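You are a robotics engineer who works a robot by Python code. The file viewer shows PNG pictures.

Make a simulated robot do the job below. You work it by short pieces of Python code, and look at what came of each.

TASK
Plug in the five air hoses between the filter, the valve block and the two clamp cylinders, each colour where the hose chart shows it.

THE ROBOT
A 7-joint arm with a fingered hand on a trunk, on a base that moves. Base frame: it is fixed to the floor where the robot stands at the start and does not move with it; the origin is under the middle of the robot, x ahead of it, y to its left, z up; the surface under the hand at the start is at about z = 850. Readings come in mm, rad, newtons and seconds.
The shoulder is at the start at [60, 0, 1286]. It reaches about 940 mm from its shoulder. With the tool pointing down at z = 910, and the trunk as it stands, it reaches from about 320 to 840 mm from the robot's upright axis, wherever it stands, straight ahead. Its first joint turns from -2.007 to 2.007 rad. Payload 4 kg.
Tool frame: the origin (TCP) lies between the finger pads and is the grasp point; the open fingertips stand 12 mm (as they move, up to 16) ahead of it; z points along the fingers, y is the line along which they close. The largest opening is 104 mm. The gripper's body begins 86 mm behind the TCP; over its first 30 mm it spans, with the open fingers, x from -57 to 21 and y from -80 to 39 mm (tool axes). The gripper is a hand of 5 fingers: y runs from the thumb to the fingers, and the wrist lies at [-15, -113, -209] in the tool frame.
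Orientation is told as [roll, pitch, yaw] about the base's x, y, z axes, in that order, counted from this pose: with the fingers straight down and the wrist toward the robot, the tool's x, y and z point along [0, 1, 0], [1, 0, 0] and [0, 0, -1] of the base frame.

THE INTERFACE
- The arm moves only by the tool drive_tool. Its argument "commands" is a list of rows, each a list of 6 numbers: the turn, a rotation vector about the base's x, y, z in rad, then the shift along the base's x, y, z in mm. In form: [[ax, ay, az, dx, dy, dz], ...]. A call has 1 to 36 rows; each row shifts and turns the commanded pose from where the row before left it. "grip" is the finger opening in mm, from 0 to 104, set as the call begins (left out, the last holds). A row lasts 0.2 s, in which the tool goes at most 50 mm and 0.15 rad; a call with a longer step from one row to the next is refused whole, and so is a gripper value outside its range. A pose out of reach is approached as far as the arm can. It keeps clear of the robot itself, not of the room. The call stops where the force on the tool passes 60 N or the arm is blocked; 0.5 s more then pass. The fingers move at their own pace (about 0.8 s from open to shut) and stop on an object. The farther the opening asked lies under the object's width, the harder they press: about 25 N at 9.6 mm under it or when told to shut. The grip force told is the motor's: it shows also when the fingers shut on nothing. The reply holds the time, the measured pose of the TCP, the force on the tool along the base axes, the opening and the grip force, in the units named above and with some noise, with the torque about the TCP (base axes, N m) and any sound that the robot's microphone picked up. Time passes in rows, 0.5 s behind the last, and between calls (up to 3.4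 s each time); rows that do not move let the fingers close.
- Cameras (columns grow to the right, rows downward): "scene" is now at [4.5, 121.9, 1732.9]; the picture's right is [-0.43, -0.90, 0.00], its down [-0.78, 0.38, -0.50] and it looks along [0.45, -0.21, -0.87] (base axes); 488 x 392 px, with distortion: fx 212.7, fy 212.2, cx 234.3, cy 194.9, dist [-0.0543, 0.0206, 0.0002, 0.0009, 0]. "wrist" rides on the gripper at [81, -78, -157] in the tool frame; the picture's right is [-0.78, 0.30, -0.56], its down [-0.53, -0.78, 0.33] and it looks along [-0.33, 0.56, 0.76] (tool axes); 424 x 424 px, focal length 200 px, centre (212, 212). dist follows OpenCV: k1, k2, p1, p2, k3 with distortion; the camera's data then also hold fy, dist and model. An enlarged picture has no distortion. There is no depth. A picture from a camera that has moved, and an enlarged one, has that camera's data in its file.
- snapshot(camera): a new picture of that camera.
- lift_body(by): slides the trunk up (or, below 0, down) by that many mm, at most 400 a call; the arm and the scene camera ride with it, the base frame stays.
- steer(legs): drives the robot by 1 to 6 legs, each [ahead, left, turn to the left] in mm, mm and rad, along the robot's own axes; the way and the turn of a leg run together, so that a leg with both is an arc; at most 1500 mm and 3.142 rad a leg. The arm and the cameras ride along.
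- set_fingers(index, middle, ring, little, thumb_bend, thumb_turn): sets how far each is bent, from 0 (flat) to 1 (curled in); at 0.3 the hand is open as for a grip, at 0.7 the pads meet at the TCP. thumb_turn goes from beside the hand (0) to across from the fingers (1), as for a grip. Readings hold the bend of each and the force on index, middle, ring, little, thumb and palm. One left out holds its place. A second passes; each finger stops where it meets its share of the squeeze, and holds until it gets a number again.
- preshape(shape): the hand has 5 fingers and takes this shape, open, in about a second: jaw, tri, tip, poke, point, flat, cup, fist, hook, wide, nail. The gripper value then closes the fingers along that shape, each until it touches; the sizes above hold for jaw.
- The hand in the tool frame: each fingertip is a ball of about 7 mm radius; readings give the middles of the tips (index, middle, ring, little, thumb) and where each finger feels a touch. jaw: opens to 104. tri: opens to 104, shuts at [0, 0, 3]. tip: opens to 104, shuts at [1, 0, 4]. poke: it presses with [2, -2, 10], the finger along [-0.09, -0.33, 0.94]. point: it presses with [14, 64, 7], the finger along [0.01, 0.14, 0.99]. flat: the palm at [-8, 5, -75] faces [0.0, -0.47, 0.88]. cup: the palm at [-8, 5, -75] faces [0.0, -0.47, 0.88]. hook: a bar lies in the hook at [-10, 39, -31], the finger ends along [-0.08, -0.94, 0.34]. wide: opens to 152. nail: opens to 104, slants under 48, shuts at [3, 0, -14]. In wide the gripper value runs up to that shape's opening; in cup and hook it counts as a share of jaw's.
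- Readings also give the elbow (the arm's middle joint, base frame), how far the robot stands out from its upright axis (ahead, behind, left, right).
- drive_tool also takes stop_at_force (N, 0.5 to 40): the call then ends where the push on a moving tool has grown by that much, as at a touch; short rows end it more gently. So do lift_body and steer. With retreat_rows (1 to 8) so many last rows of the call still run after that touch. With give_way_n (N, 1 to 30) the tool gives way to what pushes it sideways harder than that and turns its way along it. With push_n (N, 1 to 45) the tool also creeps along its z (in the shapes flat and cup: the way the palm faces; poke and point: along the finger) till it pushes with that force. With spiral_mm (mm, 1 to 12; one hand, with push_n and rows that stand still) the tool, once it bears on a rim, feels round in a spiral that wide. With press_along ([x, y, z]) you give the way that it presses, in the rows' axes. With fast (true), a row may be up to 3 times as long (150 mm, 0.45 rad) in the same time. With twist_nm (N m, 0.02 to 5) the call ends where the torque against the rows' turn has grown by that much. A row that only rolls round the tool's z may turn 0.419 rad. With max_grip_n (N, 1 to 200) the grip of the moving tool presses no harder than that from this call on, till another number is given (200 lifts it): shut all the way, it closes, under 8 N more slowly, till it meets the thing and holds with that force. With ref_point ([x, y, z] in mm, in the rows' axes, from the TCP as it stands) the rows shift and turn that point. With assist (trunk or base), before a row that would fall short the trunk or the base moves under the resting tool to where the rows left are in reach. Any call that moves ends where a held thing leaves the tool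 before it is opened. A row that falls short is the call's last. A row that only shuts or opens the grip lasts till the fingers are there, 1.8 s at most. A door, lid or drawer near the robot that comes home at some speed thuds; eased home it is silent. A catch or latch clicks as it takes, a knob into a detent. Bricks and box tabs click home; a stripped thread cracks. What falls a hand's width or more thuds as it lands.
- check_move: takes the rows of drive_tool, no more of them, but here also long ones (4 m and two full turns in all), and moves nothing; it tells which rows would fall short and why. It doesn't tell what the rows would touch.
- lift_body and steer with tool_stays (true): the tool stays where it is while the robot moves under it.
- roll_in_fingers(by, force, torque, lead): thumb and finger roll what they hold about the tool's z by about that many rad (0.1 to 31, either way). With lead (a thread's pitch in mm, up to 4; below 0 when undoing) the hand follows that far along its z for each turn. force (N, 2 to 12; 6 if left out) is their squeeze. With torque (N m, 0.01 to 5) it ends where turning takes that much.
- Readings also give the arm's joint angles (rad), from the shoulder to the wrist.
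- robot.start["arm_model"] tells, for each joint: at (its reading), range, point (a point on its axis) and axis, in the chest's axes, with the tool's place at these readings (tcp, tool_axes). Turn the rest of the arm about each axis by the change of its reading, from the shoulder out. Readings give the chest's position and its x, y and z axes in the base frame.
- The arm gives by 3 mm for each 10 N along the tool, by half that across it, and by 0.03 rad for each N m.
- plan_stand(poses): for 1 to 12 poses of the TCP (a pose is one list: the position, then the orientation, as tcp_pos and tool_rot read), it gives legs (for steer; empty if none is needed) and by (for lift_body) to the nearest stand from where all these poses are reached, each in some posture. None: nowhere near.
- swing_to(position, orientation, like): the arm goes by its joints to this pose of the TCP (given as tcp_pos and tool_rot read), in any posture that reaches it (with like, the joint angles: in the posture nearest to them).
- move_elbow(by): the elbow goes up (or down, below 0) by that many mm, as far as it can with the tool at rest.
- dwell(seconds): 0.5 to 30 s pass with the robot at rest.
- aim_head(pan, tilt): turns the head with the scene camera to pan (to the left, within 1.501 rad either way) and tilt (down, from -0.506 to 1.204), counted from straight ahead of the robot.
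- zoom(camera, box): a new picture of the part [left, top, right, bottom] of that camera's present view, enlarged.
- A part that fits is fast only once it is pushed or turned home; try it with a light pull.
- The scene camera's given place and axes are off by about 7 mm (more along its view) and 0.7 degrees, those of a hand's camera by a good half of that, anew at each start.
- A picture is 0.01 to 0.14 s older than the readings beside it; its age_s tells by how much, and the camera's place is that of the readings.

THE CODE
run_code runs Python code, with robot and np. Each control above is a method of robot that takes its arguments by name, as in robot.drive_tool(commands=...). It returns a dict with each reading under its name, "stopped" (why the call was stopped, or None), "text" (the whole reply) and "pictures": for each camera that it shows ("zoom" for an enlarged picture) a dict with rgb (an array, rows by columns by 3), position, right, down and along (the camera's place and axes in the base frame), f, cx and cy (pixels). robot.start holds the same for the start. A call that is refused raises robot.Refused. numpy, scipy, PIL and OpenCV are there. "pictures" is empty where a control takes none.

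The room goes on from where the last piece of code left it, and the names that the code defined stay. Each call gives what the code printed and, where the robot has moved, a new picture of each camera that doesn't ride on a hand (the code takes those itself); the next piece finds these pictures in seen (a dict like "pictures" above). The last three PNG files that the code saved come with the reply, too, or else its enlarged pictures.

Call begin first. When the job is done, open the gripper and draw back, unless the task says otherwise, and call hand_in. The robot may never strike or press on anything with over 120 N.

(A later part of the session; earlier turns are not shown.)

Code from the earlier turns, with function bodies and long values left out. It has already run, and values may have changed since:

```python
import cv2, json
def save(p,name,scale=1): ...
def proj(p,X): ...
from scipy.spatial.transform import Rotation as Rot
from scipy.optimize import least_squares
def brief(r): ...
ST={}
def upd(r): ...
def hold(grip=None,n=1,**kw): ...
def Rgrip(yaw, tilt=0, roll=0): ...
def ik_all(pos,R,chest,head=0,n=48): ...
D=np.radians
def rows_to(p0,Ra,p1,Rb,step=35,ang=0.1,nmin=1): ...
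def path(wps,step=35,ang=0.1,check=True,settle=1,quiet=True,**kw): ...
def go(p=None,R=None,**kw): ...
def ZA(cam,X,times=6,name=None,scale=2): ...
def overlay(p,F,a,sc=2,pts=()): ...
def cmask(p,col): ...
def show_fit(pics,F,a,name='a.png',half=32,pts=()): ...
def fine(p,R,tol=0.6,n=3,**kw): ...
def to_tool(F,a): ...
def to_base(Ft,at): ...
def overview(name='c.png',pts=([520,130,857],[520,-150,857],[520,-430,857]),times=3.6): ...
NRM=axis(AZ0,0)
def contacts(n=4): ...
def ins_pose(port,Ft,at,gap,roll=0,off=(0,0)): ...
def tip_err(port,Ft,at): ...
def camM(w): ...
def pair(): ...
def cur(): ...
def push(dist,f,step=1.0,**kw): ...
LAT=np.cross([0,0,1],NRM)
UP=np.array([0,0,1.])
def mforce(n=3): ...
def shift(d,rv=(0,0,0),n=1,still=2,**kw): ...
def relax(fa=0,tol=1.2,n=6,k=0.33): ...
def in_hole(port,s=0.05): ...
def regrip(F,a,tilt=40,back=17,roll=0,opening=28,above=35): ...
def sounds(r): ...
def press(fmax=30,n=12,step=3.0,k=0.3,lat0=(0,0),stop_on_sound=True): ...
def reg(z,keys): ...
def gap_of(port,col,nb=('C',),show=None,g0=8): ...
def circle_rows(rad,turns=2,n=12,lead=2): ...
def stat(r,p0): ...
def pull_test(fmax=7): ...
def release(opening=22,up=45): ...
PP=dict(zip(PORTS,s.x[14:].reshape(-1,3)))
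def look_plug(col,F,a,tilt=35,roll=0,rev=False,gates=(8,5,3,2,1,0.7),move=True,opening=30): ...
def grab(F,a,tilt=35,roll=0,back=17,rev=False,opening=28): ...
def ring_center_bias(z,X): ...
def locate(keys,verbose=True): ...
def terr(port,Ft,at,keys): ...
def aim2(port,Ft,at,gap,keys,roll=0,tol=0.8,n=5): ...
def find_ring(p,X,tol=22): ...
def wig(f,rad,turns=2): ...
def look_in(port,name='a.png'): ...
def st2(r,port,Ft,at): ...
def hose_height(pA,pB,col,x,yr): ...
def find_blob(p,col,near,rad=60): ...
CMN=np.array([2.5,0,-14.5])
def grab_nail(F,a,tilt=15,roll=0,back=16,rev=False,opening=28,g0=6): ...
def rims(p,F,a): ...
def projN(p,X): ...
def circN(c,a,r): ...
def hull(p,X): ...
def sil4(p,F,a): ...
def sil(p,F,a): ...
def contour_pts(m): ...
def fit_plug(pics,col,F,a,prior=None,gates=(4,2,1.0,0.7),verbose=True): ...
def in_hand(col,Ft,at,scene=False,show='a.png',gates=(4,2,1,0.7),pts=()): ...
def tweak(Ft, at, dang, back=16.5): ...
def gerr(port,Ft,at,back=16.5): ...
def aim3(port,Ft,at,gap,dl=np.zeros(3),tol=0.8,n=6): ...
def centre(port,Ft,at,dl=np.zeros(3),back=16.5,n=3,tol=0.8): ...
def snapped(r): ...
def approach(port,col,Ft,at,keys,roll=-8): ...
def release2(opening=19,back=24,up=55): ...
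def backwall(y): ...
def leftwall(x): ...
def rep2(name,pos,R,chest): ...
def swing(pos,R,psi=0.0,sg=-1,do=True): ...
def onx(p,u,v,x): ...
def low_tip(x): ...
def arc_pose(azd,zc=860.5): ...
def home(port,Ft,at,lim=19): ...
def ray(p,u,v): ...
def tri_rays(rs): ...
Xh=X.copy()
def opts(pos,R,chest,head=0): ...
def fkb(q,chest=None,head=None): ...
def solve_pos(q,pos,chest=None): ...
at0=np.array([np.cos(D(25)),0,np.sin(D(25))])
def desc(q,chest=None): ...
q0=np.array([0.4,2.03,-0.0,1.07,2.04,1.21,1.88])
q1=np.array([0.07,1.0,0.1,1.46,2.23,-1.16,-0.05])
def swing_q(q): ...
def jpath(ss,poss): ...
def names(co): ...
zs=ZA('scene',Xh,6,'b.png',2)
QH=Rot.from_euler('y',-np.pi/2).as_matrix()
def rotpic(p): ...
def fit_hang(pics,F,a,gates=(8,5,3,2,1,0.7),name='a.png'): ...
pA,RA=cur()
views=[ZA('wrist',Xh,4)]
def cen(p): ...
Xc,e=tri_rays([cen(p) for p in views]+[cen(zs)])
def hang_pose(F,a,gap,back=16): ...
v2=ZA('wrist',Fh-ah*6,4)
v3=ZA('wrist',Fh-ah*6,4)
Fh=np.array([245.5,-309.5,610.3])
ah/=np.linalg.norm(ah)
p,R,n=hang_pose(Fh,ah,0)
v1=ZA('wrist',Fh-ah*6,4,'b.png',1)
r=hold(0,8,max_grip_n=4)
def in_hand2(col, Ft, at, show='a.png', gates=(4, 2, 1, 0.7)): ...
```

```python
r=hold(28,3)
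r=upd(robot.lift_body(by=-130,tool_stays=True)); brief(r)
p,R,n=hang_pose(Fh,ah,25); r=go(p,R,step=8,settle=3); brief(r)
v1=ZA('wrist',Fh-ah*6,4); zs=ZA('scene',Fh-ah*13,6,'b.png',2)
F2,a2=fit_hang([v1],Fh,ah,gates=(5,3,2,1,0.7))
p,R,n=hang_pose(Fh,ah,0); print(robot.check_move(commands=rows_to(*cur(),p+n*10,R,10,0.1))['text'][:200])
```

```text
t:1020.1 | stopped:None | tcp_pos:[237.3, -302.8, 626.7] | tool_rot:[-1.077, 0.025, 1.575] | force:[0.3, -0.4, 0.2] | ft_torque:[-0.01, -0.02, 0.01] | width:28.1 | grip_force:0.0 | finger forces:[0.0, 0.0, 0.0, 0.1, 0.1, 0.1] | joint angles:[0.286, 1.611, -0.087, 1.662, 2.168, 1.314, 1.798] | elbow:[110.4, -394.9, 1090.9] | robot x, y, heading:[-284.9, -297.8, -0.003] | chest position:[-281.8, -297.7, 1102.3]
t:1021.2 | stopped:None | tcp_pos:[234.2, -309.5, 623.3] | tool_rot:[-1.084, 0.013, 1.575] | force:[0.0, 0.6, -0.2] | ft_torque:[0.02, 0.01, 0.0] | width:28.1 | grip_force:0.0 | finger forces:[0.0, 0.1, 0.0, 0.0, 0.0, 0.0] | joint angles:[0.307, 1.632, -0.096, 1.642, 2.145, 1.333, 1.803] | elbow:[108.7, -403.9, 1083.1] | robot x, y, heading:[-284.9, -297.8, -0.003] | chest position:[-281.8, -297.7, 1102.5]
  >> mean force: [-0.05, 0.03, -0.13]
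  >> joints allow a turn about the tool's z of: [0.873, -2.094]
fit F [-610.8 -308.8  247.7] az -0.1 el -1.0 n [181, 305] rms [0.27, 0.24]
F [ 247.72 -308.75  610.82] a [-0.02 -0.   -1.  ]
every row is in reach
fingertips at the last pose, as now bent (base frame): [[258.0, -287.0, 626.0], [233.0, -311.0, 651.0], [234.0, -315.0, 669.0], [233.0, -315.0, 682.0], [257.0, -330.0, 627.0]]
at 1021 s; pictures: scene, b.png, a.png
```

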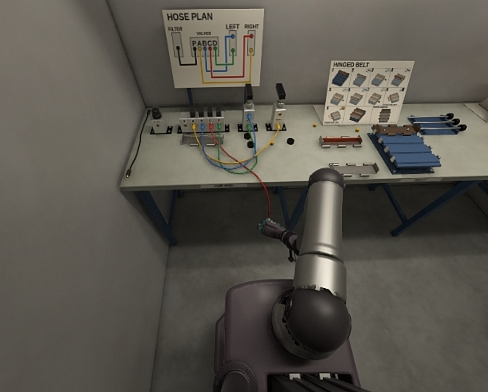

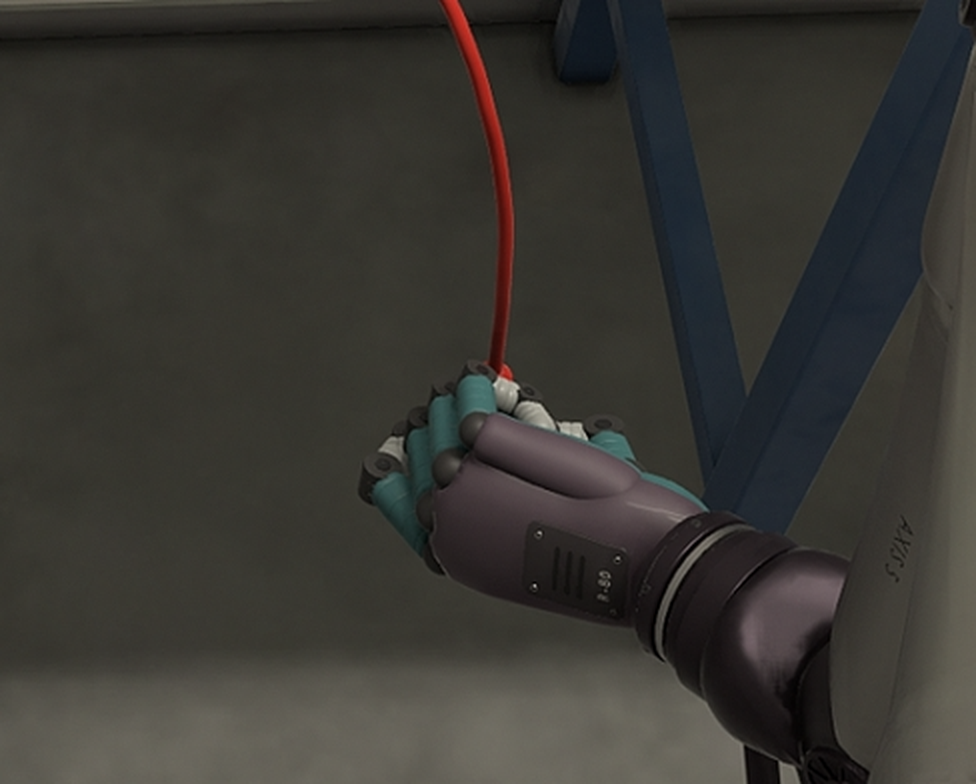

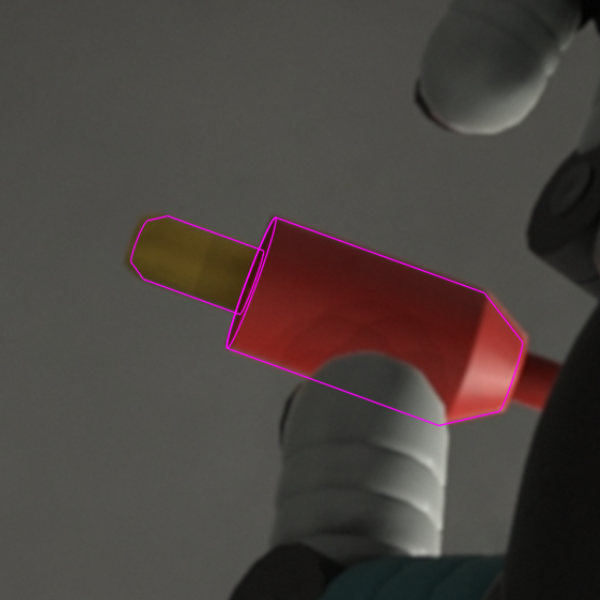

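```python
Fh=np.array([246.3,-309.8,610.5]); ah=np.array([-0.04,-0.01,-1.]); ah/=np.linalg.norm(ah)
p,R,n=hang_pose(Fh,ah,0)
r=go(p-n*6,R,step=4,settle=1); fine(p,R,tol=1.0)
v1=ZA('wrist',Fh-ah*6,4,'b.png',1)
r=hold(0,8,max_grip_n=4); print(r['width'],r['grip_force'],r.get('touch'),r['fingertips'][0],r['fingertips'][4])
Ft,at=in_hand2('red',CMN+at0*16,at0,gates=(6,4,2,1,0.7))
```

```text
10.3 3.7 [[3.4, 6.7, -13.0], None, None, None, [3.0, -9.2, -15.0]] [3.5, 12.4, -13.0] [3.6, -15.8, -15.1]
fit F [17.9 -1.  -8.2] az -0.2 el 25.1 n [256, 435] rms [0.19, 0.34]
tool F [17.9  -0.96 -8.17] pitch 25.1 yaw -0.2 grip back 15.9 axis-mid [ 0.26  0.18 -0.54] axis-tips [ 0.18  1.05 -0.38] contacts [[3.1, 6.9, -13.4], [3.4, -9.0, -15.3]]
at 1029 s; pictures: scene, b.png, a.png
```

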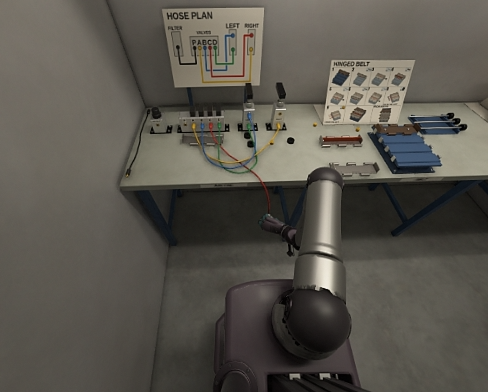

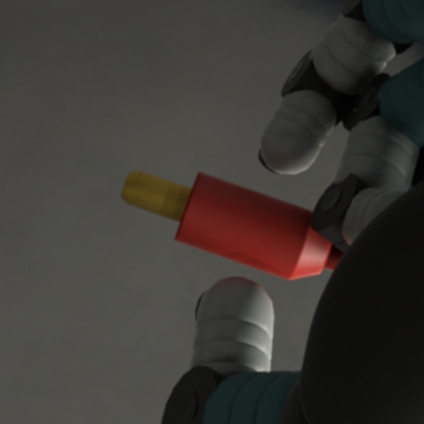

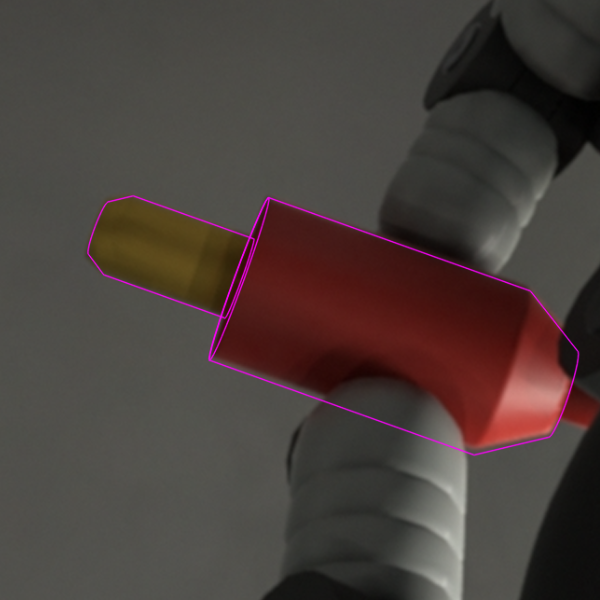

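```python
r=hold(0,5,max_grip_n=200); print(r['width'],r['grip_force'],r.get('touch'))
w=jpath([0.05,0.125,0.25],[[228,-316,645],[205,-325,685],[175,-345,750]])
r=path(w,step=15,ang=0.07,settle=1); brief(r)
r=upd(robot.lift_body(by=130,tool_stays=True)); brief(r)
w=jpath([0.375,0.5],[[160,-370,815],[160,-395,880]])
r=path(w,step=15,ang=0.07,settle=2); brief(r)
zs=ZA('scene',[280,-320,850],3,'b.png',2)
```

```text
8.9 24.5 [[2.9, 6.9, -14.3], None, None, None, [1.4, -9.6, -15.1]]
t:1033.1 | stopped:None | tcp_pos:[186.9, -346.7, 744.6] | tool_rot:[-0.803, 0.598, 1.947] | force:[-0.3, 0.3, -0.4] | ft_torque:[-0.01, -0.03, 0.0] | width:8.8 | grip_force:25.2 | finger forces:[24.2, 0.1, 0.0, 0.0, 24.4, 0.0] | joint angles:[0.005, 1.059, -0.356, 2.122, 2.094, 0.911, 1.634] | elbow:[81.8, -300.0, 1272.5] | robot x, y, heading:[-284.9, -297.8, -0.003] | chest position:[-281.3, -296.3, 1099.8]
  >> touch: [[3.2, 7.2, -13.7], -, -, -, [2.7, -9.4, -15.2]]
  >> joints allow a turn about the tool's z of: [2.793, -2.269]
t:1035.6 | stopped:None | tcp_pos:[188.2, -346.4, 743.2] | tool_rot:[-0.804, 0.597, 1.946] | force:[0.1, 0.9, -1.0] | ft_torque:[0.01, -0.02, 0.01] | width:8.8 | grip_force:24.9 | finger forces:[24.2, 0.0, 0.0, 0.0, 24.3, 0.0] | joint angles:[0.031, 1.459, -0.29, 1.859, 2.288, 0.976, 1.503] | elbow:[123.6, -307.7, 1268.5] | robot x, y, heading:[-284.9, -297.8, -0.003] | chest position:[-282.5, -295.9, 1228.4]
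  >> touch: [[3.7, 7.2, -13.9], -, -, -, [3.1, -8.4, -15.2]]
t:1039.2 | stopped:None | tcp_pos:[172.3, -393.2, 868.1] | tool_rot:[-0.059, 0.813, 2.928] | force:[-0.3, -0.7, -1.3] | ft_torque:[-0.01, 0.0, -0.01] | width:9.0 | grip_force:25.1 | finger forces:[24.4, 0.0, 0.0, 0.0, 24.2, 0.0] | joint angles:[-0.284, 1.044, -0.565, 2.073, 1.747, 0.499, 1.607] | elbow:[66.3, -214.7, 1405.1] | robot x, y, heading:[-284.9, -297.8, -0.003] | chest position:[-282.7, -295.5, 1228.9]
  >> mean force: [-0.05, 0.03, -0.55]
  >> touch: [[2.9, 6.9, -14.0], -, -, -, [2.7, -9.5, -14.6]]
  >> joints allow a turn about the tool's z of: [4.014, -1.396]
at 1039 s; pictures: scene, b.png
```

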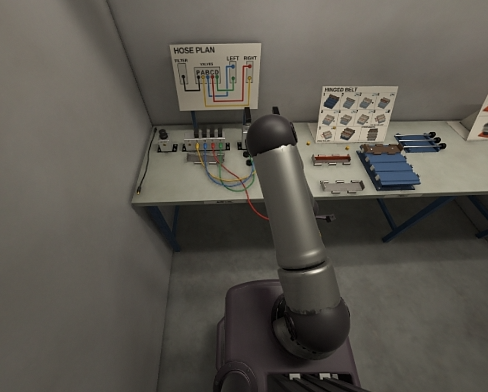

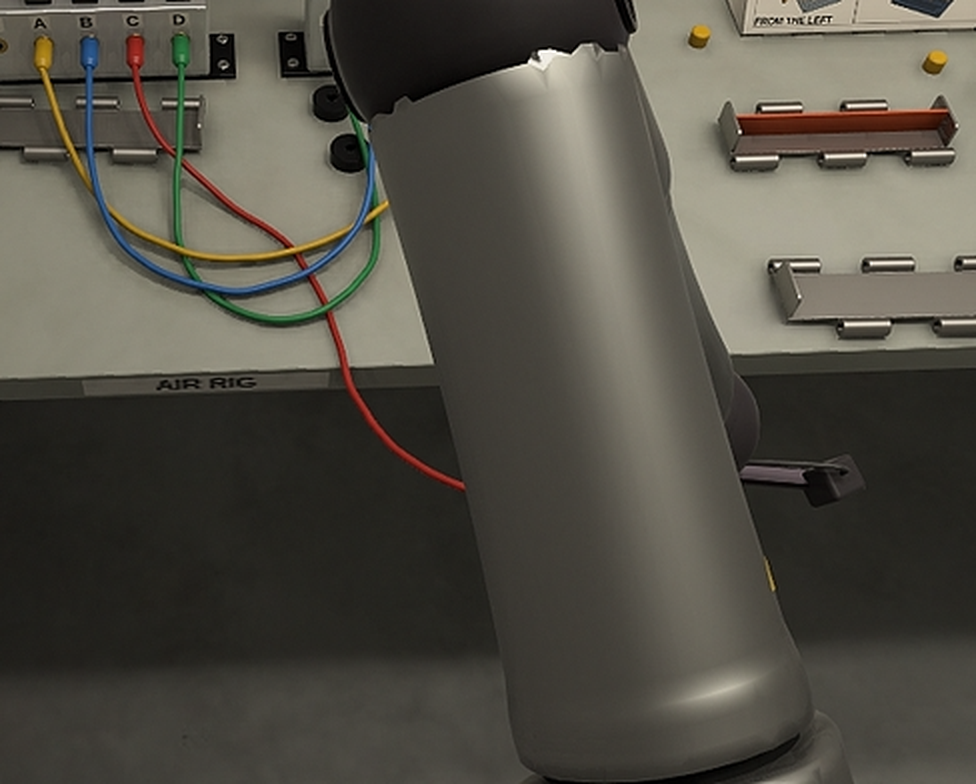

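```python
qb,_=solve_pos(q0+(q1-q0)*0.75,np.array([215,-445,965.]))
qc=np.array(ST['joint angles'])
for s_ in np.linspace(0,1,6): desc(qc+(qb-qc)*s_)
```

```text
[-0.28  1.04 -0.56  2.07  1.75  0.5   1.61] G [ 160. -393.  880.] plug az -81 el -19 z [ 0.72 -0.09 -0.69] wrist [  98. -374. 1096.] cam [  96. -468. 1031.]
[-0.19  0.99 -0.44  2.04  1.83  0.29  1.37] G [ 185. -406.  887.] plug az -75 el -12 z [ 0.76 -0.11 -0.64] wrist [ 111. -367. 1098.] cam [ 121. -468. 1044.]
[-0.1   0.94 -0.31  2.    1.92  0.07  1.14] G [ 203. -419.  901.] plug az -71 el -5 z [ 0.77 -0.12 -0.63] wrist [ 127. -360. 1105.] cam [ 144. -466. 1065.]
[-0.    0.89 -0.18  1.97  2.01 -0.14  0.9 ] G [ 214. -431.  919.] plug az -67 el 0 z [ 0.75 -0.15 -0.65] wrist [ 143. -354. 1119.] cam [ 166. -463. 1089.]
[ 0.09  0.83 -0.05  1.94  2.1  -0.35  0.67] G [ 218. -440.  940.] plug az -64 el 3 z [ 0.7  -0.16 -0.7 ] wrist [ 159. -349. 1139.] cam [ 187. -459. 1117.]
[ 0.19  0.78  0.07  1.9   2.18 -0.57  0.43] G [ 215. -445.  965.] plug az -60 el 2 z [ 0.61 -0.16 -0.77] wrist [ 175. -347. 1164.] cam [ 206. -455. 1145.]
at 1039 s; pictures: none, as the robot has not moved
```

```python
r=swing_q(qb)
R=Rgrip(D(-40),D(25)); r=go(np.array([300,-460,985])-R@CMN,R,step=15,ang=0.07); brief(r)
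r=upd(robot.steer(legs=[[160,0,0]],tool_stays=True)); brief(r)
zs=ZA('scene',[400,-320,870],3,'b.png',2)
```

```text
Traceback (most recent call last):
  File "code143", line 1, in <module>
    r=swing_q(qb)
  File "code130", line 6, in swing_q
    p,R,_=fkb(q); r=upd(robot.swing_to(position=[float(x) for x in p],orientation=list(map(float,rpy_of(R))),like=list(map(float,q)))); brief(r); return r
                        ~~~~~~~~~~~~~~^^^^^^^^^^^^^^^^^^^^^^^^^^^^^^^^^^^^^^^^^^^^^^^^^^^^^^^^^^^^^^^^^^^^^^^^^^^^^^^^^^^^^^^^^^^^^^^
Refused: it found no way there; nothing moved
at 1039 s; pictures: scene
```

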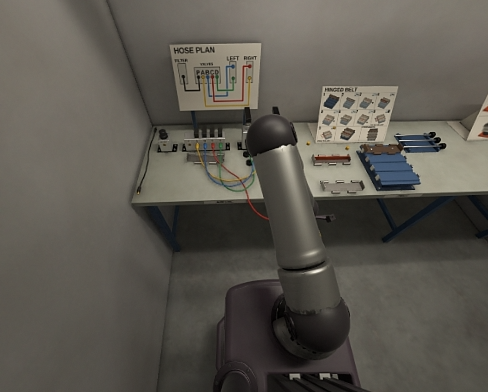

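```python
r=upd(robot.move_elbow(by=100)); brief(r)
w=jpath([0.625,0.75],[[185,-420,925],[215,-445,965]])
r=path(w,step=15,ang=0.07,settle=1); brief(r)
```

```text
t:1040.5 | stopped:None | tcp_pos:[172.3, -393.4, 867.9] | tool_rot:[-0.06, 0.814, 2.929] | force:[0.7, -0.2, -0.4] | ft_torque:[-0.02, 0.02, -0.01] | width:9.0 | grip_force:25.0 | finger forces:[24.1, 0.1, 0.0, 0.1, 24.0, 0.0] | joint angles:[0.101, 0.923, -0.145, 2.073, 1.7, 0.159, 1.445] | elbow:[54.3, -327.6, 1438.7] | robot x, y, heading:[-284.9, -297.8, -0.003] | chest position:[-282.7, -295.9, 1228.9]
  >> touch: [[3.7, 6.6, -13.6], -, -, -, [3.3, -8.0, -14.4]]
  >> out of reach, approached as far as the arm can: row 1
t:1043.3 | stopped:None | tcp_pos:[222.9, -444.0, 954.3] | tool_rot:[0.476, 0.519, -2.591] | force:[0.6, -0.3, -0.4] | ft_torque:[-0.02, -0.03, 0.0] | width:8.9 | grip_force:25.0 | finger forces:[23.8, 0.1, 0.0, 0.1, 23.8, 0.0] | joint angles:[-0.585, 1.061, -0.904, 1.908, 0.792, 0.49, 2.175] | elbow:[32.7, -128.7, 1401.0] | robot x, y, heading:[-284.9, -297.8, -0.003] | chest position:[-281.2, -296.5, 1228.9]
  >> touch: [[3.5, 7.0, -13.5], -, -, -, [2.6, -8.4, -14.9]]
  >> joints allow a turn about the tool's z of: [4.363, -1.92]
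at 1043 s; pictures: scene
```

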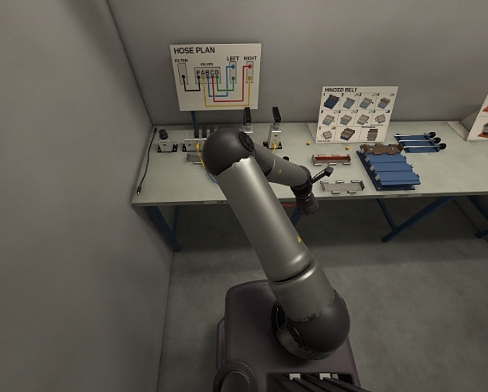

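```python
pI,RI=ins_pose('RU',Ft,at,0,0)
for cx in (-120,-40,40):
    s=[x for x in ik_all(pI,RI,np.array([cx,-297,1229.]),0,36) if x[2][1]>0 and x[2][5]>0 and x[1]>0.2]
    print(cx,[(round(x[0],2),np.round(x[2],1).tolist()) for x in s if abs(x[0])<1.5][:8])
R=Rgrip(D(-35),D(25)); r=go(np.array([320,-460,985])-R@CMN,R,step=15,ang=0.07); brief(r)
r=upd(robot.steer(legs=[[160,0,0]],tool_stays=True)); brief(r)
zs=ZA('scene',[400,-320,870],3,'b.png',2)
```

```text
-120 [(np.float64(-1.4), [-0.7, 1.6, -1.3, 1.2, 1.0, 0.7, 1.5]), (np.float64(-1.22), [-0.6, 1.5, -1.2, 1.2, 0.8, 0.6, 1.6]), (np.float64(-1.05), [-0.6, 1.5, -1.0, 1.2, 0.5, 0.6, 1.7]), (np.float64(-0.87), [-0.5, 1.4, -0.9, 1.2, 0.2, 0.5, 1.9]), (np.float64(-0.7), [-0.5, 1.3, -0.7, 1.2, -0.1, 0.5, 2.1]), (np.float64(-0.52), [-0.4, 1.2, -0.5, 1.2, -0.4, 0.5, 2.3]), (np.float64(-0.35), [-0.3, 1.2, -0.4, 1.2, -0.7, 0.6, 2.4]), (np.float64(-0.17), [-0.2, 1.2, -0.2, 1.2, -0.9, 0.7, 2.5])]
-40 [(np.float64(-1.4), [-0.8, 1.6, -1.3, 1.5, 1.2, 0.6, 1.2]), (np.float64(-1.22), [-0.8, 1.5, -1.2, 1.5, 1.0, 0.5, 1.3]), (np.float64(-1.05), [-0.7, 1.4, -1.0, 1.5, 0.7, 0.4, 1.5]), (np.float64(-0.87), [-0.7, 1.3, -0.9, 1.5, 0.3, 0.3, 1.8]), (np.float64(-0.7), [-0.6, 1.2, -0.7, 1.5, -0.2, 0.3, 2.2]), (np.float64(-0.52), [-0.5, 1.1, -0.6, 1.5, -0.6, 0.4, 2.5]), (np.float64(-0.35), [-0.4, 1.1, -0.4, 1.5, -0.9, 0.5, 2.7]), (np.float64(1.05), [0.6, 1.4, 1.0, 1.5, -2.1, 1.4, 2.8])]
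40 [(np.float64(-1.4), [-1.0, 1.6, -1.3, 1.8, 1.4, 0.5, 1.0]), (np.float64(-1.22), [-1.0, 1.5, -1.2, 1.8, 1.3, 0.4, 1.1]), (np.float64(-1.05), [-0.9, 1.3, -1.0, 1.8, 1.0, 0.3, 1.2]), (np.float64(-0.87), [-0.8, 1.2, -0.9, 1.8, 0.4, 0.2, 1.7]), (np.float64(-0.7), [-0.7, 1.1, -0.8, 1.8, -0.4, 0.2, 2.5])]
t:1045.8 | stopped:None | tcp_pos:[317.5, -461.8, 972.6] | tool_rot:[0.429, -0.002, -2.189] | force:[0.1, -0.4, -0.3] | ft_torque:[-0.02, 0.0, -0.05] | width:8.9 | grip_force:25.1 | finger forces:[23.8, 0.0, 0.0, 0.0, 23.8, 0.0] | joint angles:[-0.6, 1.358, -1.084, 1.428, 0.407, 0.853, 2.117] | elbow:[59.3, -104.4, 1300.3] | robot x, y, heading:[-284.9, -297.8, -0.003] | chest position:[-282.3, -295.8, 1230.2]
  >> touch: [[2.9, 7.3, -13.6], -, -, -, [2.8, -9.2, -15.3]]
  >> joints allow a turn about the tool's z of: [1.571, -5.236]
t:1049.8 | stopped:None | tcp_pos:[316.6, -462.0, 970.0] | tool_rot:[0.431, -0.002, -2.186] | force:[0.0, -0.1, -1.0] | ft_torque:[0.0, -0.02, -0.02] | width:8.9 | grip_force:25.1 | finger forces:[24.2, 0.0, 0.0, 0.1, 24.1, 0.0] | joint angles:[-0.815, 1.203, -1.052, 2.021, 0.452, 0.503, 2.033] | elbow:[160.4, -60.9, 1356.5] | robot x, y, heading:[-125.4, -298.4, -0.006] | chest position:[-123.2, -297.4, 1229.9]
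  >> touch: [[3.6, 7.1, -14.3], -, -, -, [2.8, -9.6, -14.3]]
at 1050 s; pictures: scene, b.png
```

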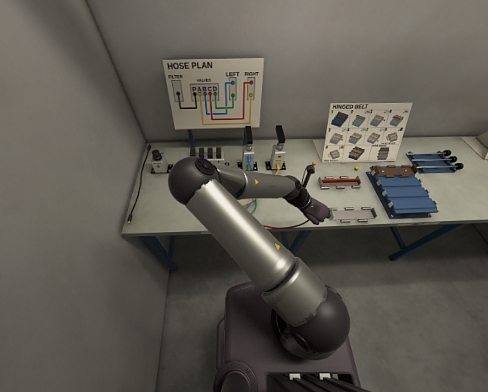

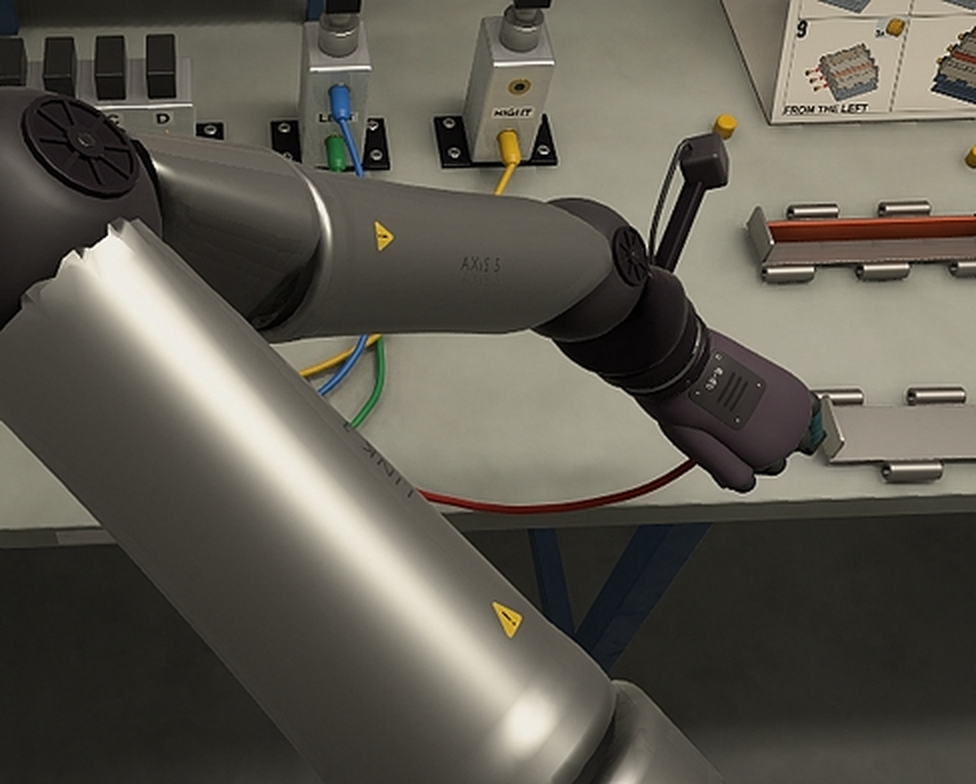

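```python
r=upd(robot.steer(legs=[[45,0,0]],tool_stays=True))
R=Rgrip(D(-15),D(25)); pI,RI=ins_pose('RU',Ft,at,60,0)
r=path([(np.array([440,-440,985])-R@CMN,R),(pI+[0,0,5],RI)],step=15,ang=0.07,settle=2); brief(r)
Ft,at=in_hand('red',Ft,at)
M=overview('c.png')
```

```text
t:1056.3 | stopped:None | tcp_pos:[554.6, -367.9, 942.6] | tool_rot:[0.434, -0.006, -1.543] | force:[0.3, -0.9, -0.8] | ft_torque:[-0.02, -0.01, 0.03] | width:8.4 | grip_force:24.9 | finger forces:[24.1, 0.0, 0.0, 0.0, 24.1, 0.0] | joint angles:[-0.721, 1.271, -0.92, 1.62, 0.354, 0.311, 1.768] | elbow:[228.7, -78.8, 1334.5] | robot x, y, heading:[-81.9, -302.4, -0.002] | chest position:[-78.7, -295.4, 1229.5]
  >> mean force: [0.23, 0.42, -0.17]
  >> touch: [[2.9, 6.6, -13.8], -, -, -, [1.7, -9.0, -13.9]]
  >> joints allow a turn about the tool's z of: [2.269, -4.712]
fit F [ 568.2 -365.2  958.8] az 1.9 el 5.3 n [266, 377] rms [0.16, 0.34]
tool F [18.55 -0.87 -9.3 ] tip [31.74 -0.93 -4.6 ] pitch 19.6 yaw -0.2 grip back 15.9 axis-mid [ 0.06  0.11 -0.17] contacts [[4.1, 7.2, -14.0], [3.0, -9.0, -14.9]]
at 1057 s; pictures: scene, a.png, c.png
```

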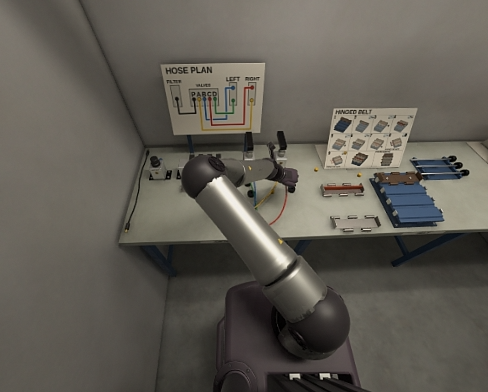

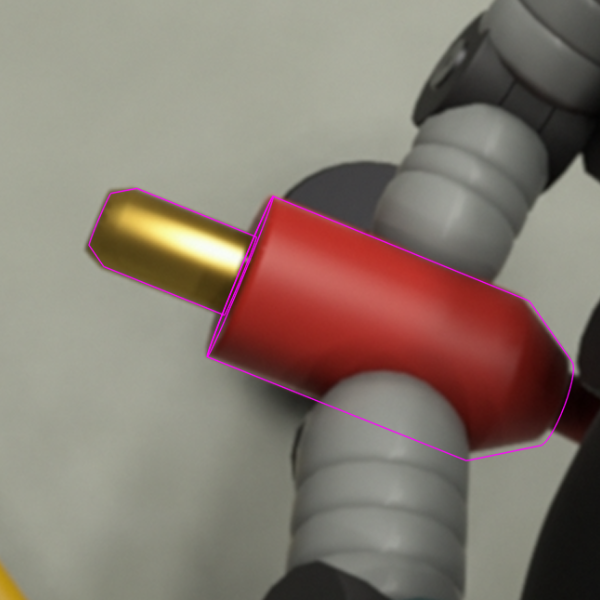

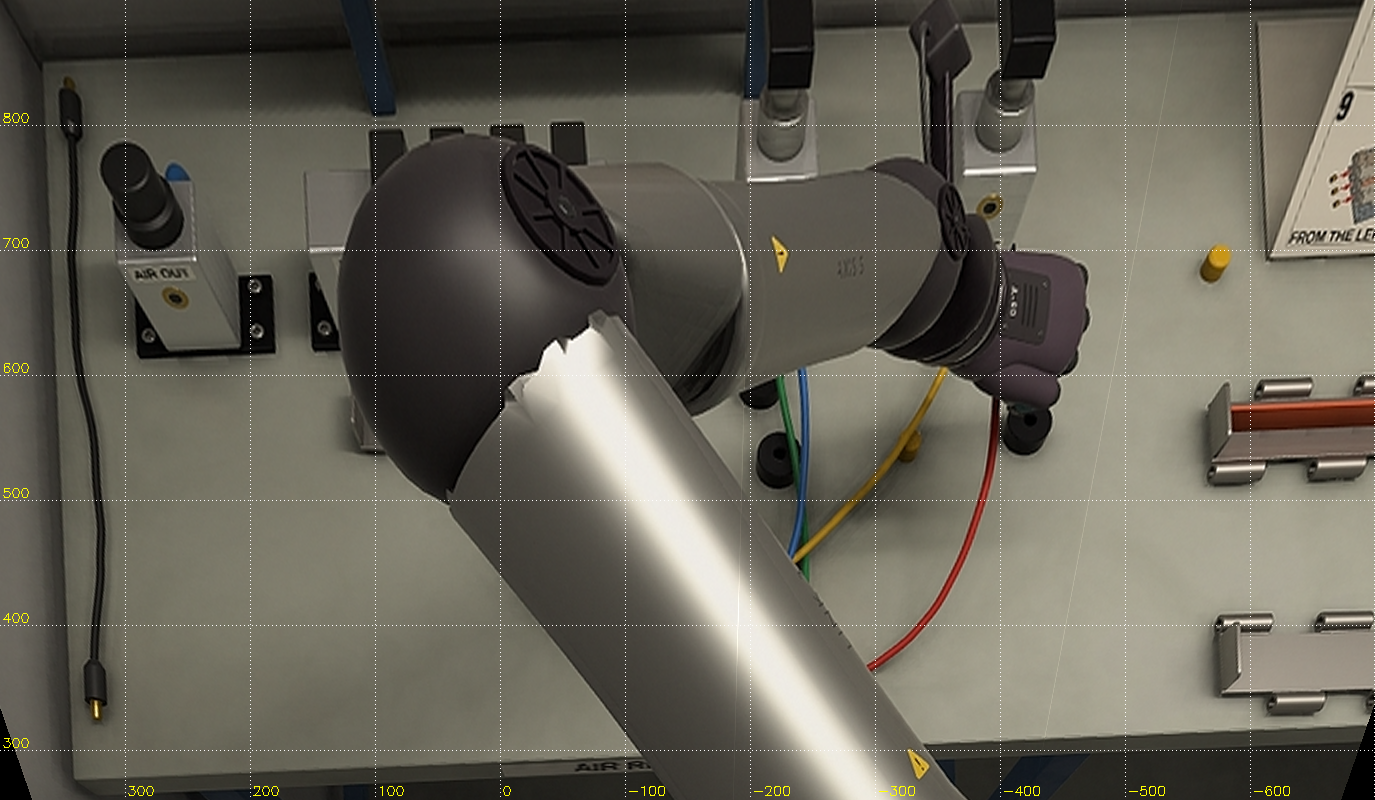

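```python
Ft,at,dl=approach('RU','red',Ft,at,['RU'],roll=0)
```

```text
located ['RU'] [-0.41 -0.35  0.05] [ 0.  -0.  -0.1] res 0.01
fit F [ 612.9 -362.7  954.3] az 2.1 el 0.4 n [267, 327] rms [0.15, 0.29]
tool F [18.56 -0.88 -9.34] tip [31.77 -0.88 -4.72] pitch 19.3 yaw 0.0 grip back 15.9 axis-mid [ 0.07  0.08 -0.19] contacts [[4.0, 6.7, -13.7], [3.0, -8.7, -15.1]]
no rings
aim3 5 [-0.9  -0.94  0.79]
push 11 stop [-2.3, 0.4, 0.2] [0.02, -0.01, -0.01] w 8.5 25.3 [[2.9, 5.6, -14.1], None, None, None, [2.9, -8.6, -15.1]] []
F -2.3 0.5 0.2 T [0.02, -0.01, -0.01] tip [ 3.11  0.63 -0.47] g 25.3 [2.9, 5.6, -14.1] [2.9, -8.6, -15.1] ["stopped in row 9: the force on the tool changed by as much as was asked; the commanded pose now lies on the row's line, as far along as the tool got"]
dl [-0.41 -0.35  0.05] G [-27.39   0.7   -0.46]
at 1070 s; pictures: scene, b.png, a.png
```

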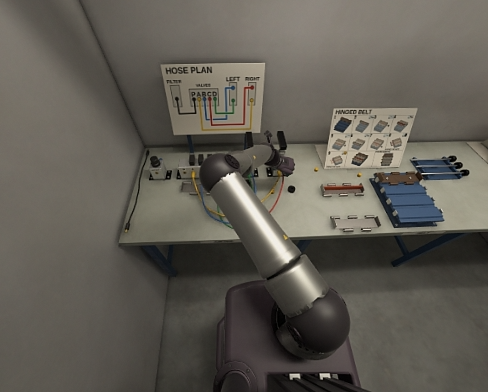

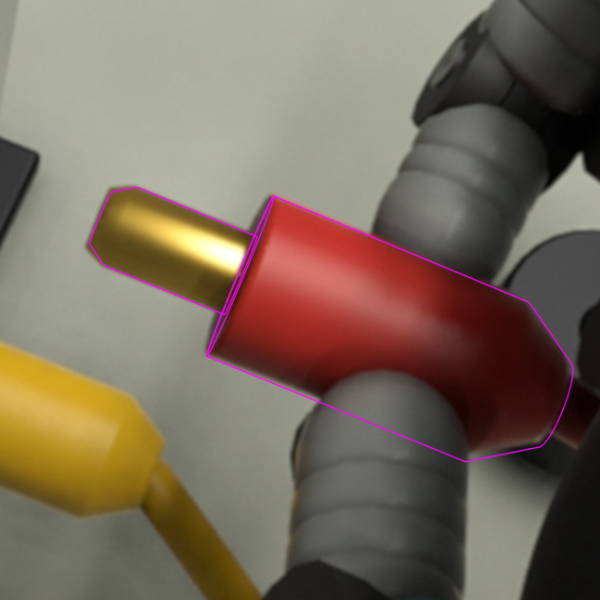

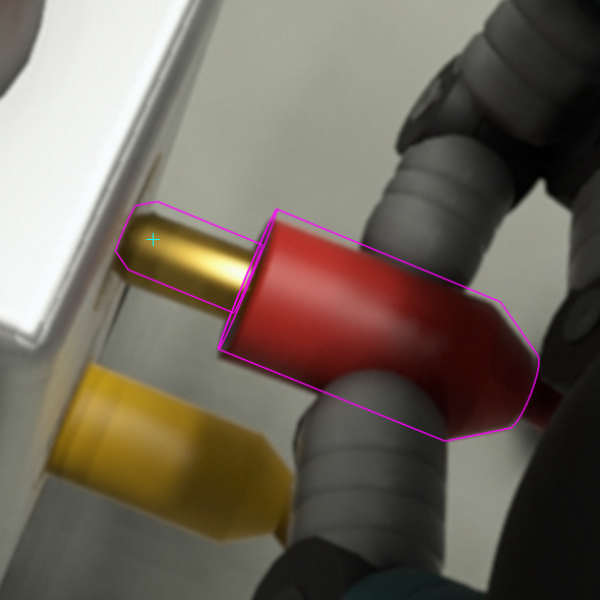

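```python
r=shift(-NRM*4,still=2)
zs=ZA('scene',PP['RU'],6,'b.png',2)
print(tip_err('RU',Ft,at))
dl2=np.array([0,0,0.])+LAT*0.6-UP*0.2
aim3('RU',Ft,at,1,dl2)
r=push(10,4.0,step=1.0); st2(r,'RU',Ft,at); look_in('RU')
```

```text
[-1.82  0.17 -2.15]
aim3 5 [ 1.42 -0.61  2.5 ]
push 10 stop [-2.6, 0.3, 0.0] [0.0, -0.07, 0.0] w 8.4 25.2 [[2.4, 6.6, -14.0], None, None, None, [1.6, -9.0, -14.8]] []
F -2.6 0.4 0.0 T [0.0, -0.07, 0.0] tip [ 2.49  0.3  -1.78] g 25.2 [2.4, 6.6, -14.0] [1.6, -9.0, -14.8] ["stopped in row 8: the force on the tool changed by as much as was asked; the commanded pose now lies on the row's line, as far along as the tool got"]
at 1077 s; pictures: scene, b.png, a.png
```

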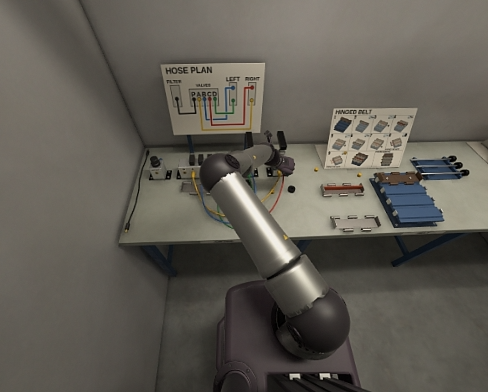

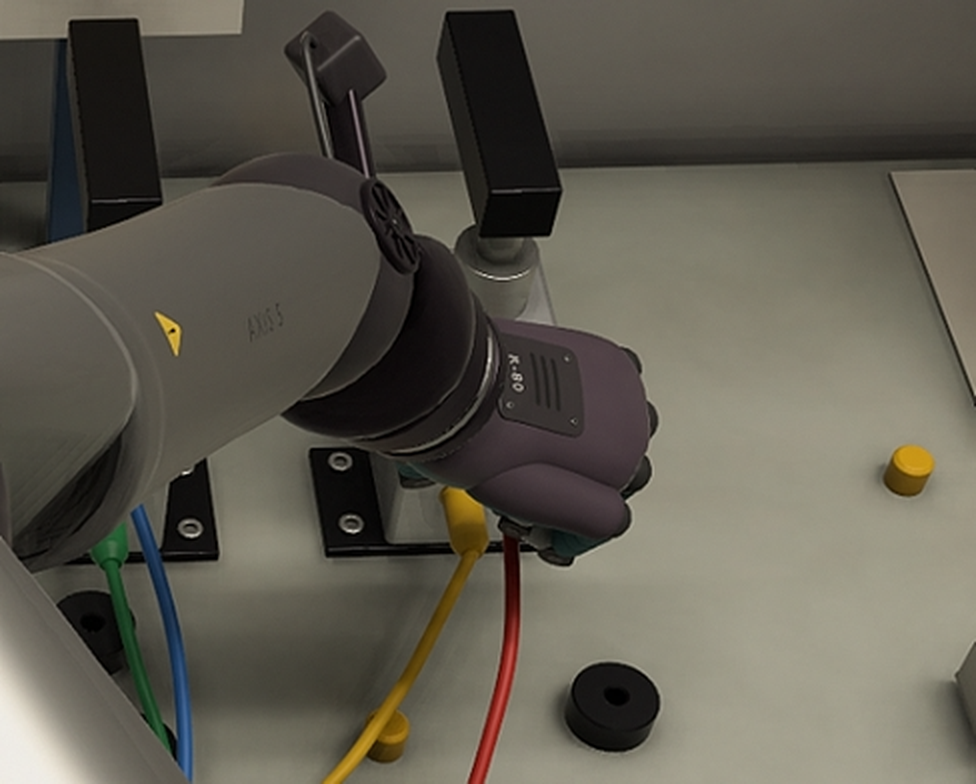

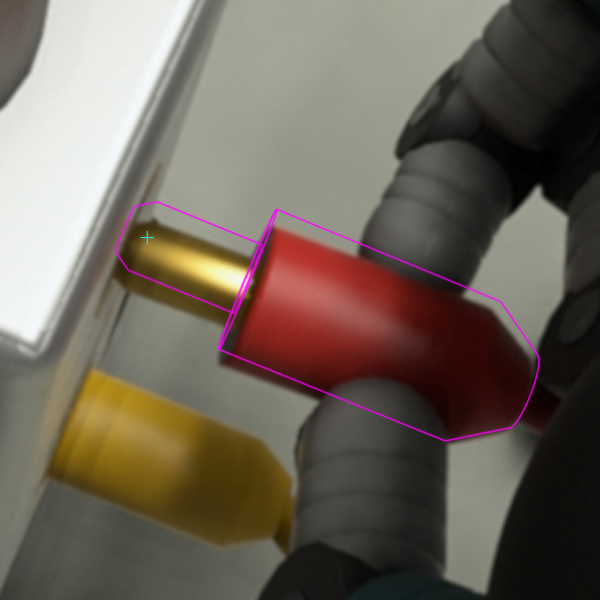

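```python
def feed(port,Ft,at,tgt=(0,0),need=4.5,n=5,f=3.5):
    for i in range(n):
        e=tip_err(port,Ft,at); c=LAT*(tgt[0]-e[1])+UP*(tgt[1]-e[2])
        rows=[[0,0,0]+list(map(float,-NRM*1.5))]*2+[[0,0,0]+list(map(float,c*0.9))]+[[0]*6]
        upd(robot.drive_tool(commands=rows)); e1=tip_err(port,Ft,at)
        r=upd(robot.drive_tool(commands=[[0,0,0]+list(map(float,NRM*1.0))]*10,stop_at_force=f)); e=tip_err(port,Ft,at)
        print(i,np.round(e1,1),np.round(e,1),r['force'],bool(r['stopped']))
        if e[0]>need: break
    return r
r=feed('RU',Ft,at,(-0.5,0.3),n=3); look_in('RU')
```

```text
0 [-0.2 -0.9  0.9] [ 2.5 -0.8  2.4] [-2.0, 0.1, 0.2] True
1 [-0.6 -1.5 -0.6] [ 1.8 -0.9 -1.3] [-1.1, 0.2, -0.7] True
2 [-1.  -0.3  0.8] [ 2.4 -0.6  0.2] [-2.1, 0.4, -0.3] True
at 1085 s; pictures: scene, a.png
```

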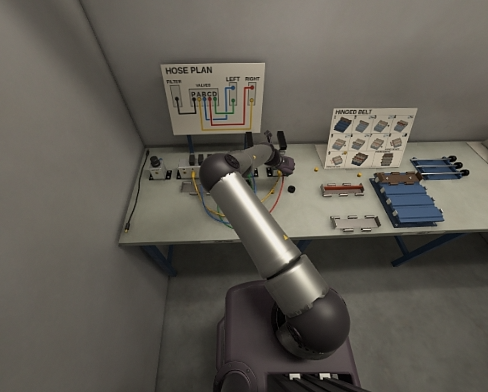

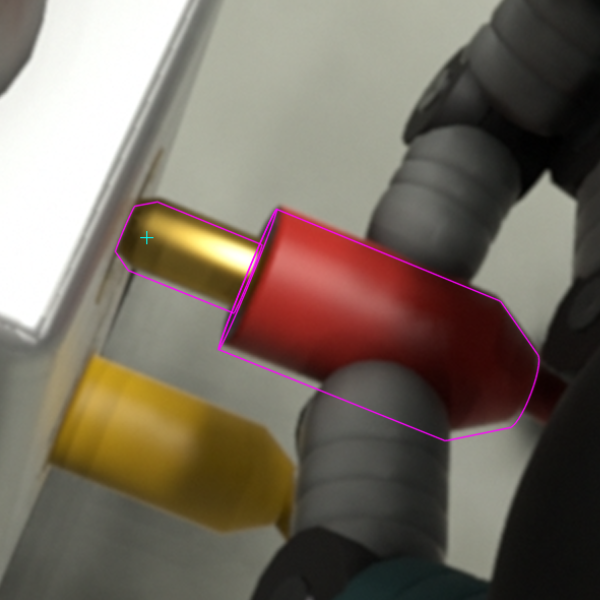

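```python
pI,RI=ins_pose('RU',Ft,at,30,0); go(pI,RI,step=5,settle=2)
obs=[]
for gap,lat,up in [(35,0,0),(70,0,0),(110,0,-15),(110,-40,-25),(70,-40,0),(45,0,0)]:
    p,R=ins_pose('RU',Ft,at,gap,0,off=(lat,up)); go(p,R,step=12,settle=3)
    zz=ZA('wrist',PP['RU'],4.5); b=find_ring(zz,PP['RU'],9) if zz else None
    if b:
        uv=np.array(b[1:3]); obs.append((zz,uv)); d=(PP['RU']-zz['position'])@zz['along']; print(gap,lat,up,np.round((uv-ring_center_bias(zz,PP['RU']))*d/zz['f'],2))
    else: print(gap,'none')
def resr(X): return np.concatenate([(ring_center_bias(zz,X)-uv)*((X-zz['position'])@zz['along'])/zz['f'] for zz,uv in obs])
s_=least_squares(resr,PP['RU'],diff_step=1e-4); dX=s_.x-PP['RU']; print(s_.x,'N,L,U',dX@NRM,dX@LAT,dX[2],np.round(s_.fun,2))
```

```text
35 0 0 [-0.57 -1.34]
70 0 0 [-0.11 -1.5 ]
110 0 -15 [-0.98  1.53]
not in view wrist
110 none
70 -40 0 [ 0.45 -0.05]
45 0 0 [-0.75 -1.25]
[ 643.87 -362.87  950.49] N,L,U 1.341113906190112 -0.9722557759472883 -1.4239458263414235 [-0.18  0.73 -0.32  1.07  0.99 -1.75 -0.6  -0.74  0.1   0.7 ]
at 1095 s; pictures: scene, 2677_zoom.png, 2688_zoom.png, 2694_zoom.png
```

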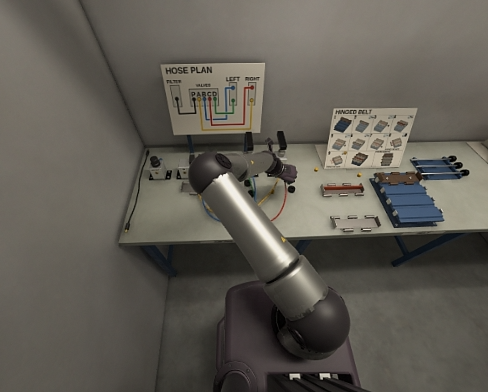

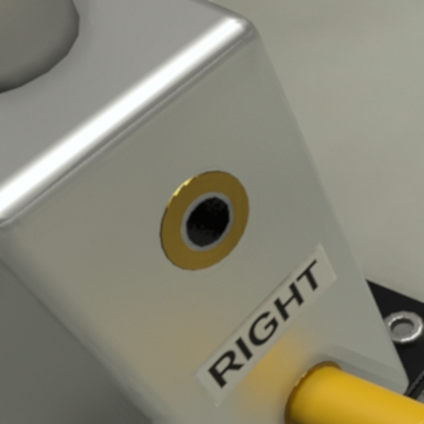

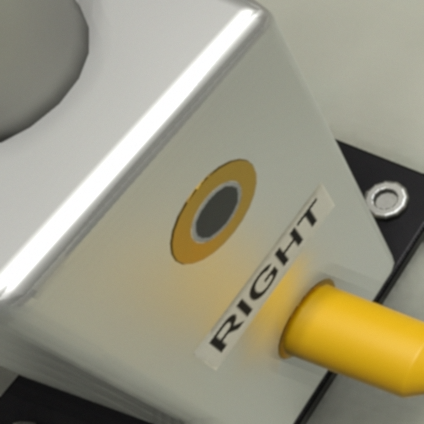

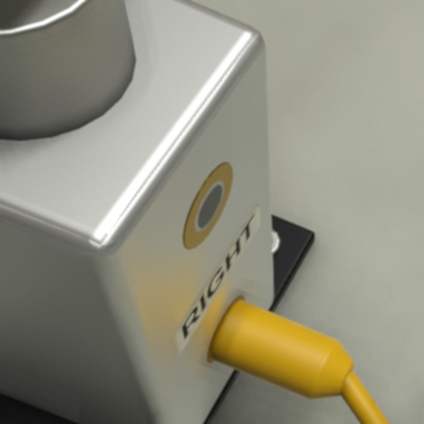

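```python
dl=-(NRM*1.3-LAT*0.9-UP*1.0)
p,R=ins_pose('RU',Ft,at,18,0); go(p-dl,R,step=6,settle=2)
Ft,at=in_hand('red',Ft,at,show='b.png')
p,R=ins_pose('RU',Ft,at,8,0); go(p-dl,R,step=3,settle=2,stop_at_force=3)
aim3('RU',Ft,at,3,dl,n=3)
r=push(11,4.0,step=1.0); st2(r,'RU',Ft,at)
r=wig(6,1.8,1); st2(r,'RU',Ft,at); look_in('RU')
```

```text
fit F [ 609.8 -363.   949.7] az 2.2 el 0.7 n [268, 335] rms [0.15, 0.31]
tool F [18.5  -0.83 -9.13] tip [31.76 -0.8  -4.66] pitch 18.6 yaw 0.1 grip back 16.8 axis-mid [-0.02  0.05  0.05] contacts [[2.5, 7.0, -14.3], [2.6, -8.9, -14.8]]
aim3 2 [-0.1   0.32 -1.16]
push 11 stop [-1.3, 0.0, 0.7] [-0.03, -0.06, 0.0] w 8.4 24.4 [[2.7, 6.5, -13.7], None, None, None, [3.4, -8.8, -15.7]] []
F -1.3 0.1 0.7 T [-0.03, -0.06, 0.0] tip [ 2.37 -1.45 -2.29] g 24.4 [2.7, 6.5, -13.7] [3.4, -8.8, -15.7] ["stopped in row 7: the force on the tool changed by as much as was asked; the commanded pose now lies on the row's line, as far along as the tool got"]
F -6.1 -0.1 -0.6 T [-0.03, -0.09, -0.01] tip [ 2.11 -0.95 -1.69] g 24.4 [3.4, 7.2, -14.2] [2.0, -9.4, -14.3] []
at 1107 s; pictures: scene, b.png, a.png
```

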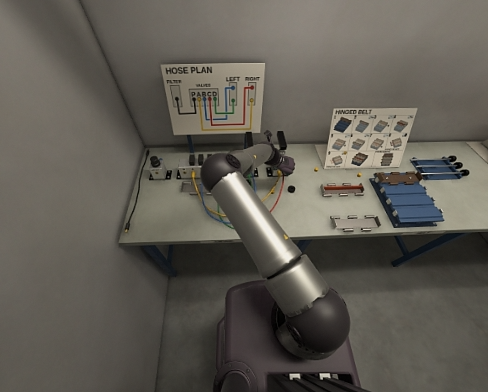

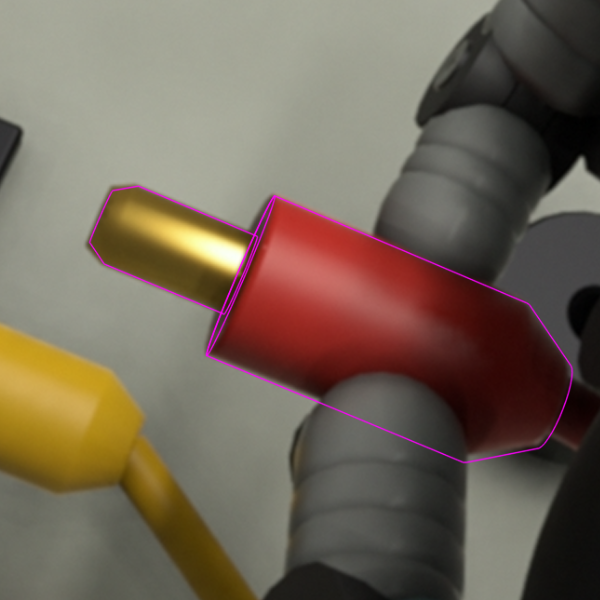

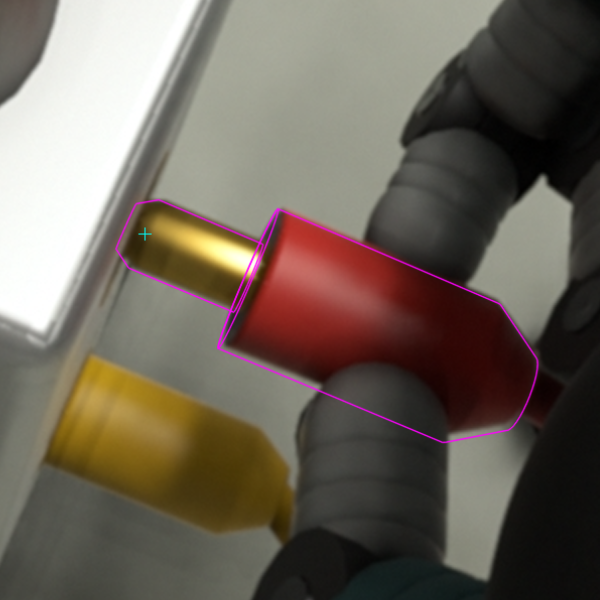

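```python
p,R=cur(); go(p-NRM*25,R,step=4,settle=3)
F,a=to_base(Ft,at); zz=ZA('wrist',F-a*4,6)
def overlay_multi(zz,cands,name):
    ims=[]
    for F,a in cands:
        q=dict(zz); q['rgb']=(255*(zz['rgb']/255.)**0.6).astype(np.uint8)
        C=F-a*2; s=q['f']/((C-q['position'])@q['along']); half=18; sc=max(1,int(round(300/(half*s))))
        im=overlay(q,F,a,sc,()); u,v=(proj(q,C)+0.5)*sc; k=300/(half*s*sc)
        ims.append(cv2.warpAffine(im,np.array([[k,0,300-k*u],[0,k,300-k*v]]),(600,600),flags=cv2.INTER_LINEAR))
    save(np.hstack(ims),name)
c=[]
ft=np.array(ST['fingertips']); mid=contacts(3).mean(0)
p,R=cur()
for pit in (19,14,9):
    def pr(F,a):
        f=R.T@(F-p); b=R.T@a; cc=f+b*((mid-f)@b); e=cc-mid
        return [e[1]/0.25,e[0]/1.0,e[2]/1.0,(np.arctan2(b[2],b[0])-D(pit))/0.001]
    F1,a1=fit_plug([zz],'red',F,a,prior=pr,gates=(3,2,1,0.7)); f1,b1=to_tool(F1,a1); print(pit,f1,f1+14*b1,np.degrees(np.arcsin(b1[1]))); c.append((F1,a1))
overlay_multi(zz,c,'a.png'); save((255*(zz['rgb']/255.)**0.6).astype(np.uint8),'b.png',2)
```

```text
fit F [ 607.8 -362.1  951.5] az 1.4 el -0.9 n [324, 371] rms [0.14, 0.25]
19 [18.46 -0.84 -9.63] [31.7  -0.63 -5.07] 0.8416123437066784
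fit F [ 608.2 -361.6  952.5] az 3.5 el 4.1 n [324, 414] rms [0.21, 0.28]
14 [ 19.19  -1.33 -10.43] [32.77 -1.63 -7.04] -1.225614329262798
fit F [ 608.5 -360.7  954.3] az 6.7 el 9.1 n [289, 393] rms [0.26, 0.29]
9 [ 20.11  -2.26 -12.04] [33.9  -3.32 -9.86] -4.323173632120568
at 1110 s; pictures: scene, a.png, b.png
```

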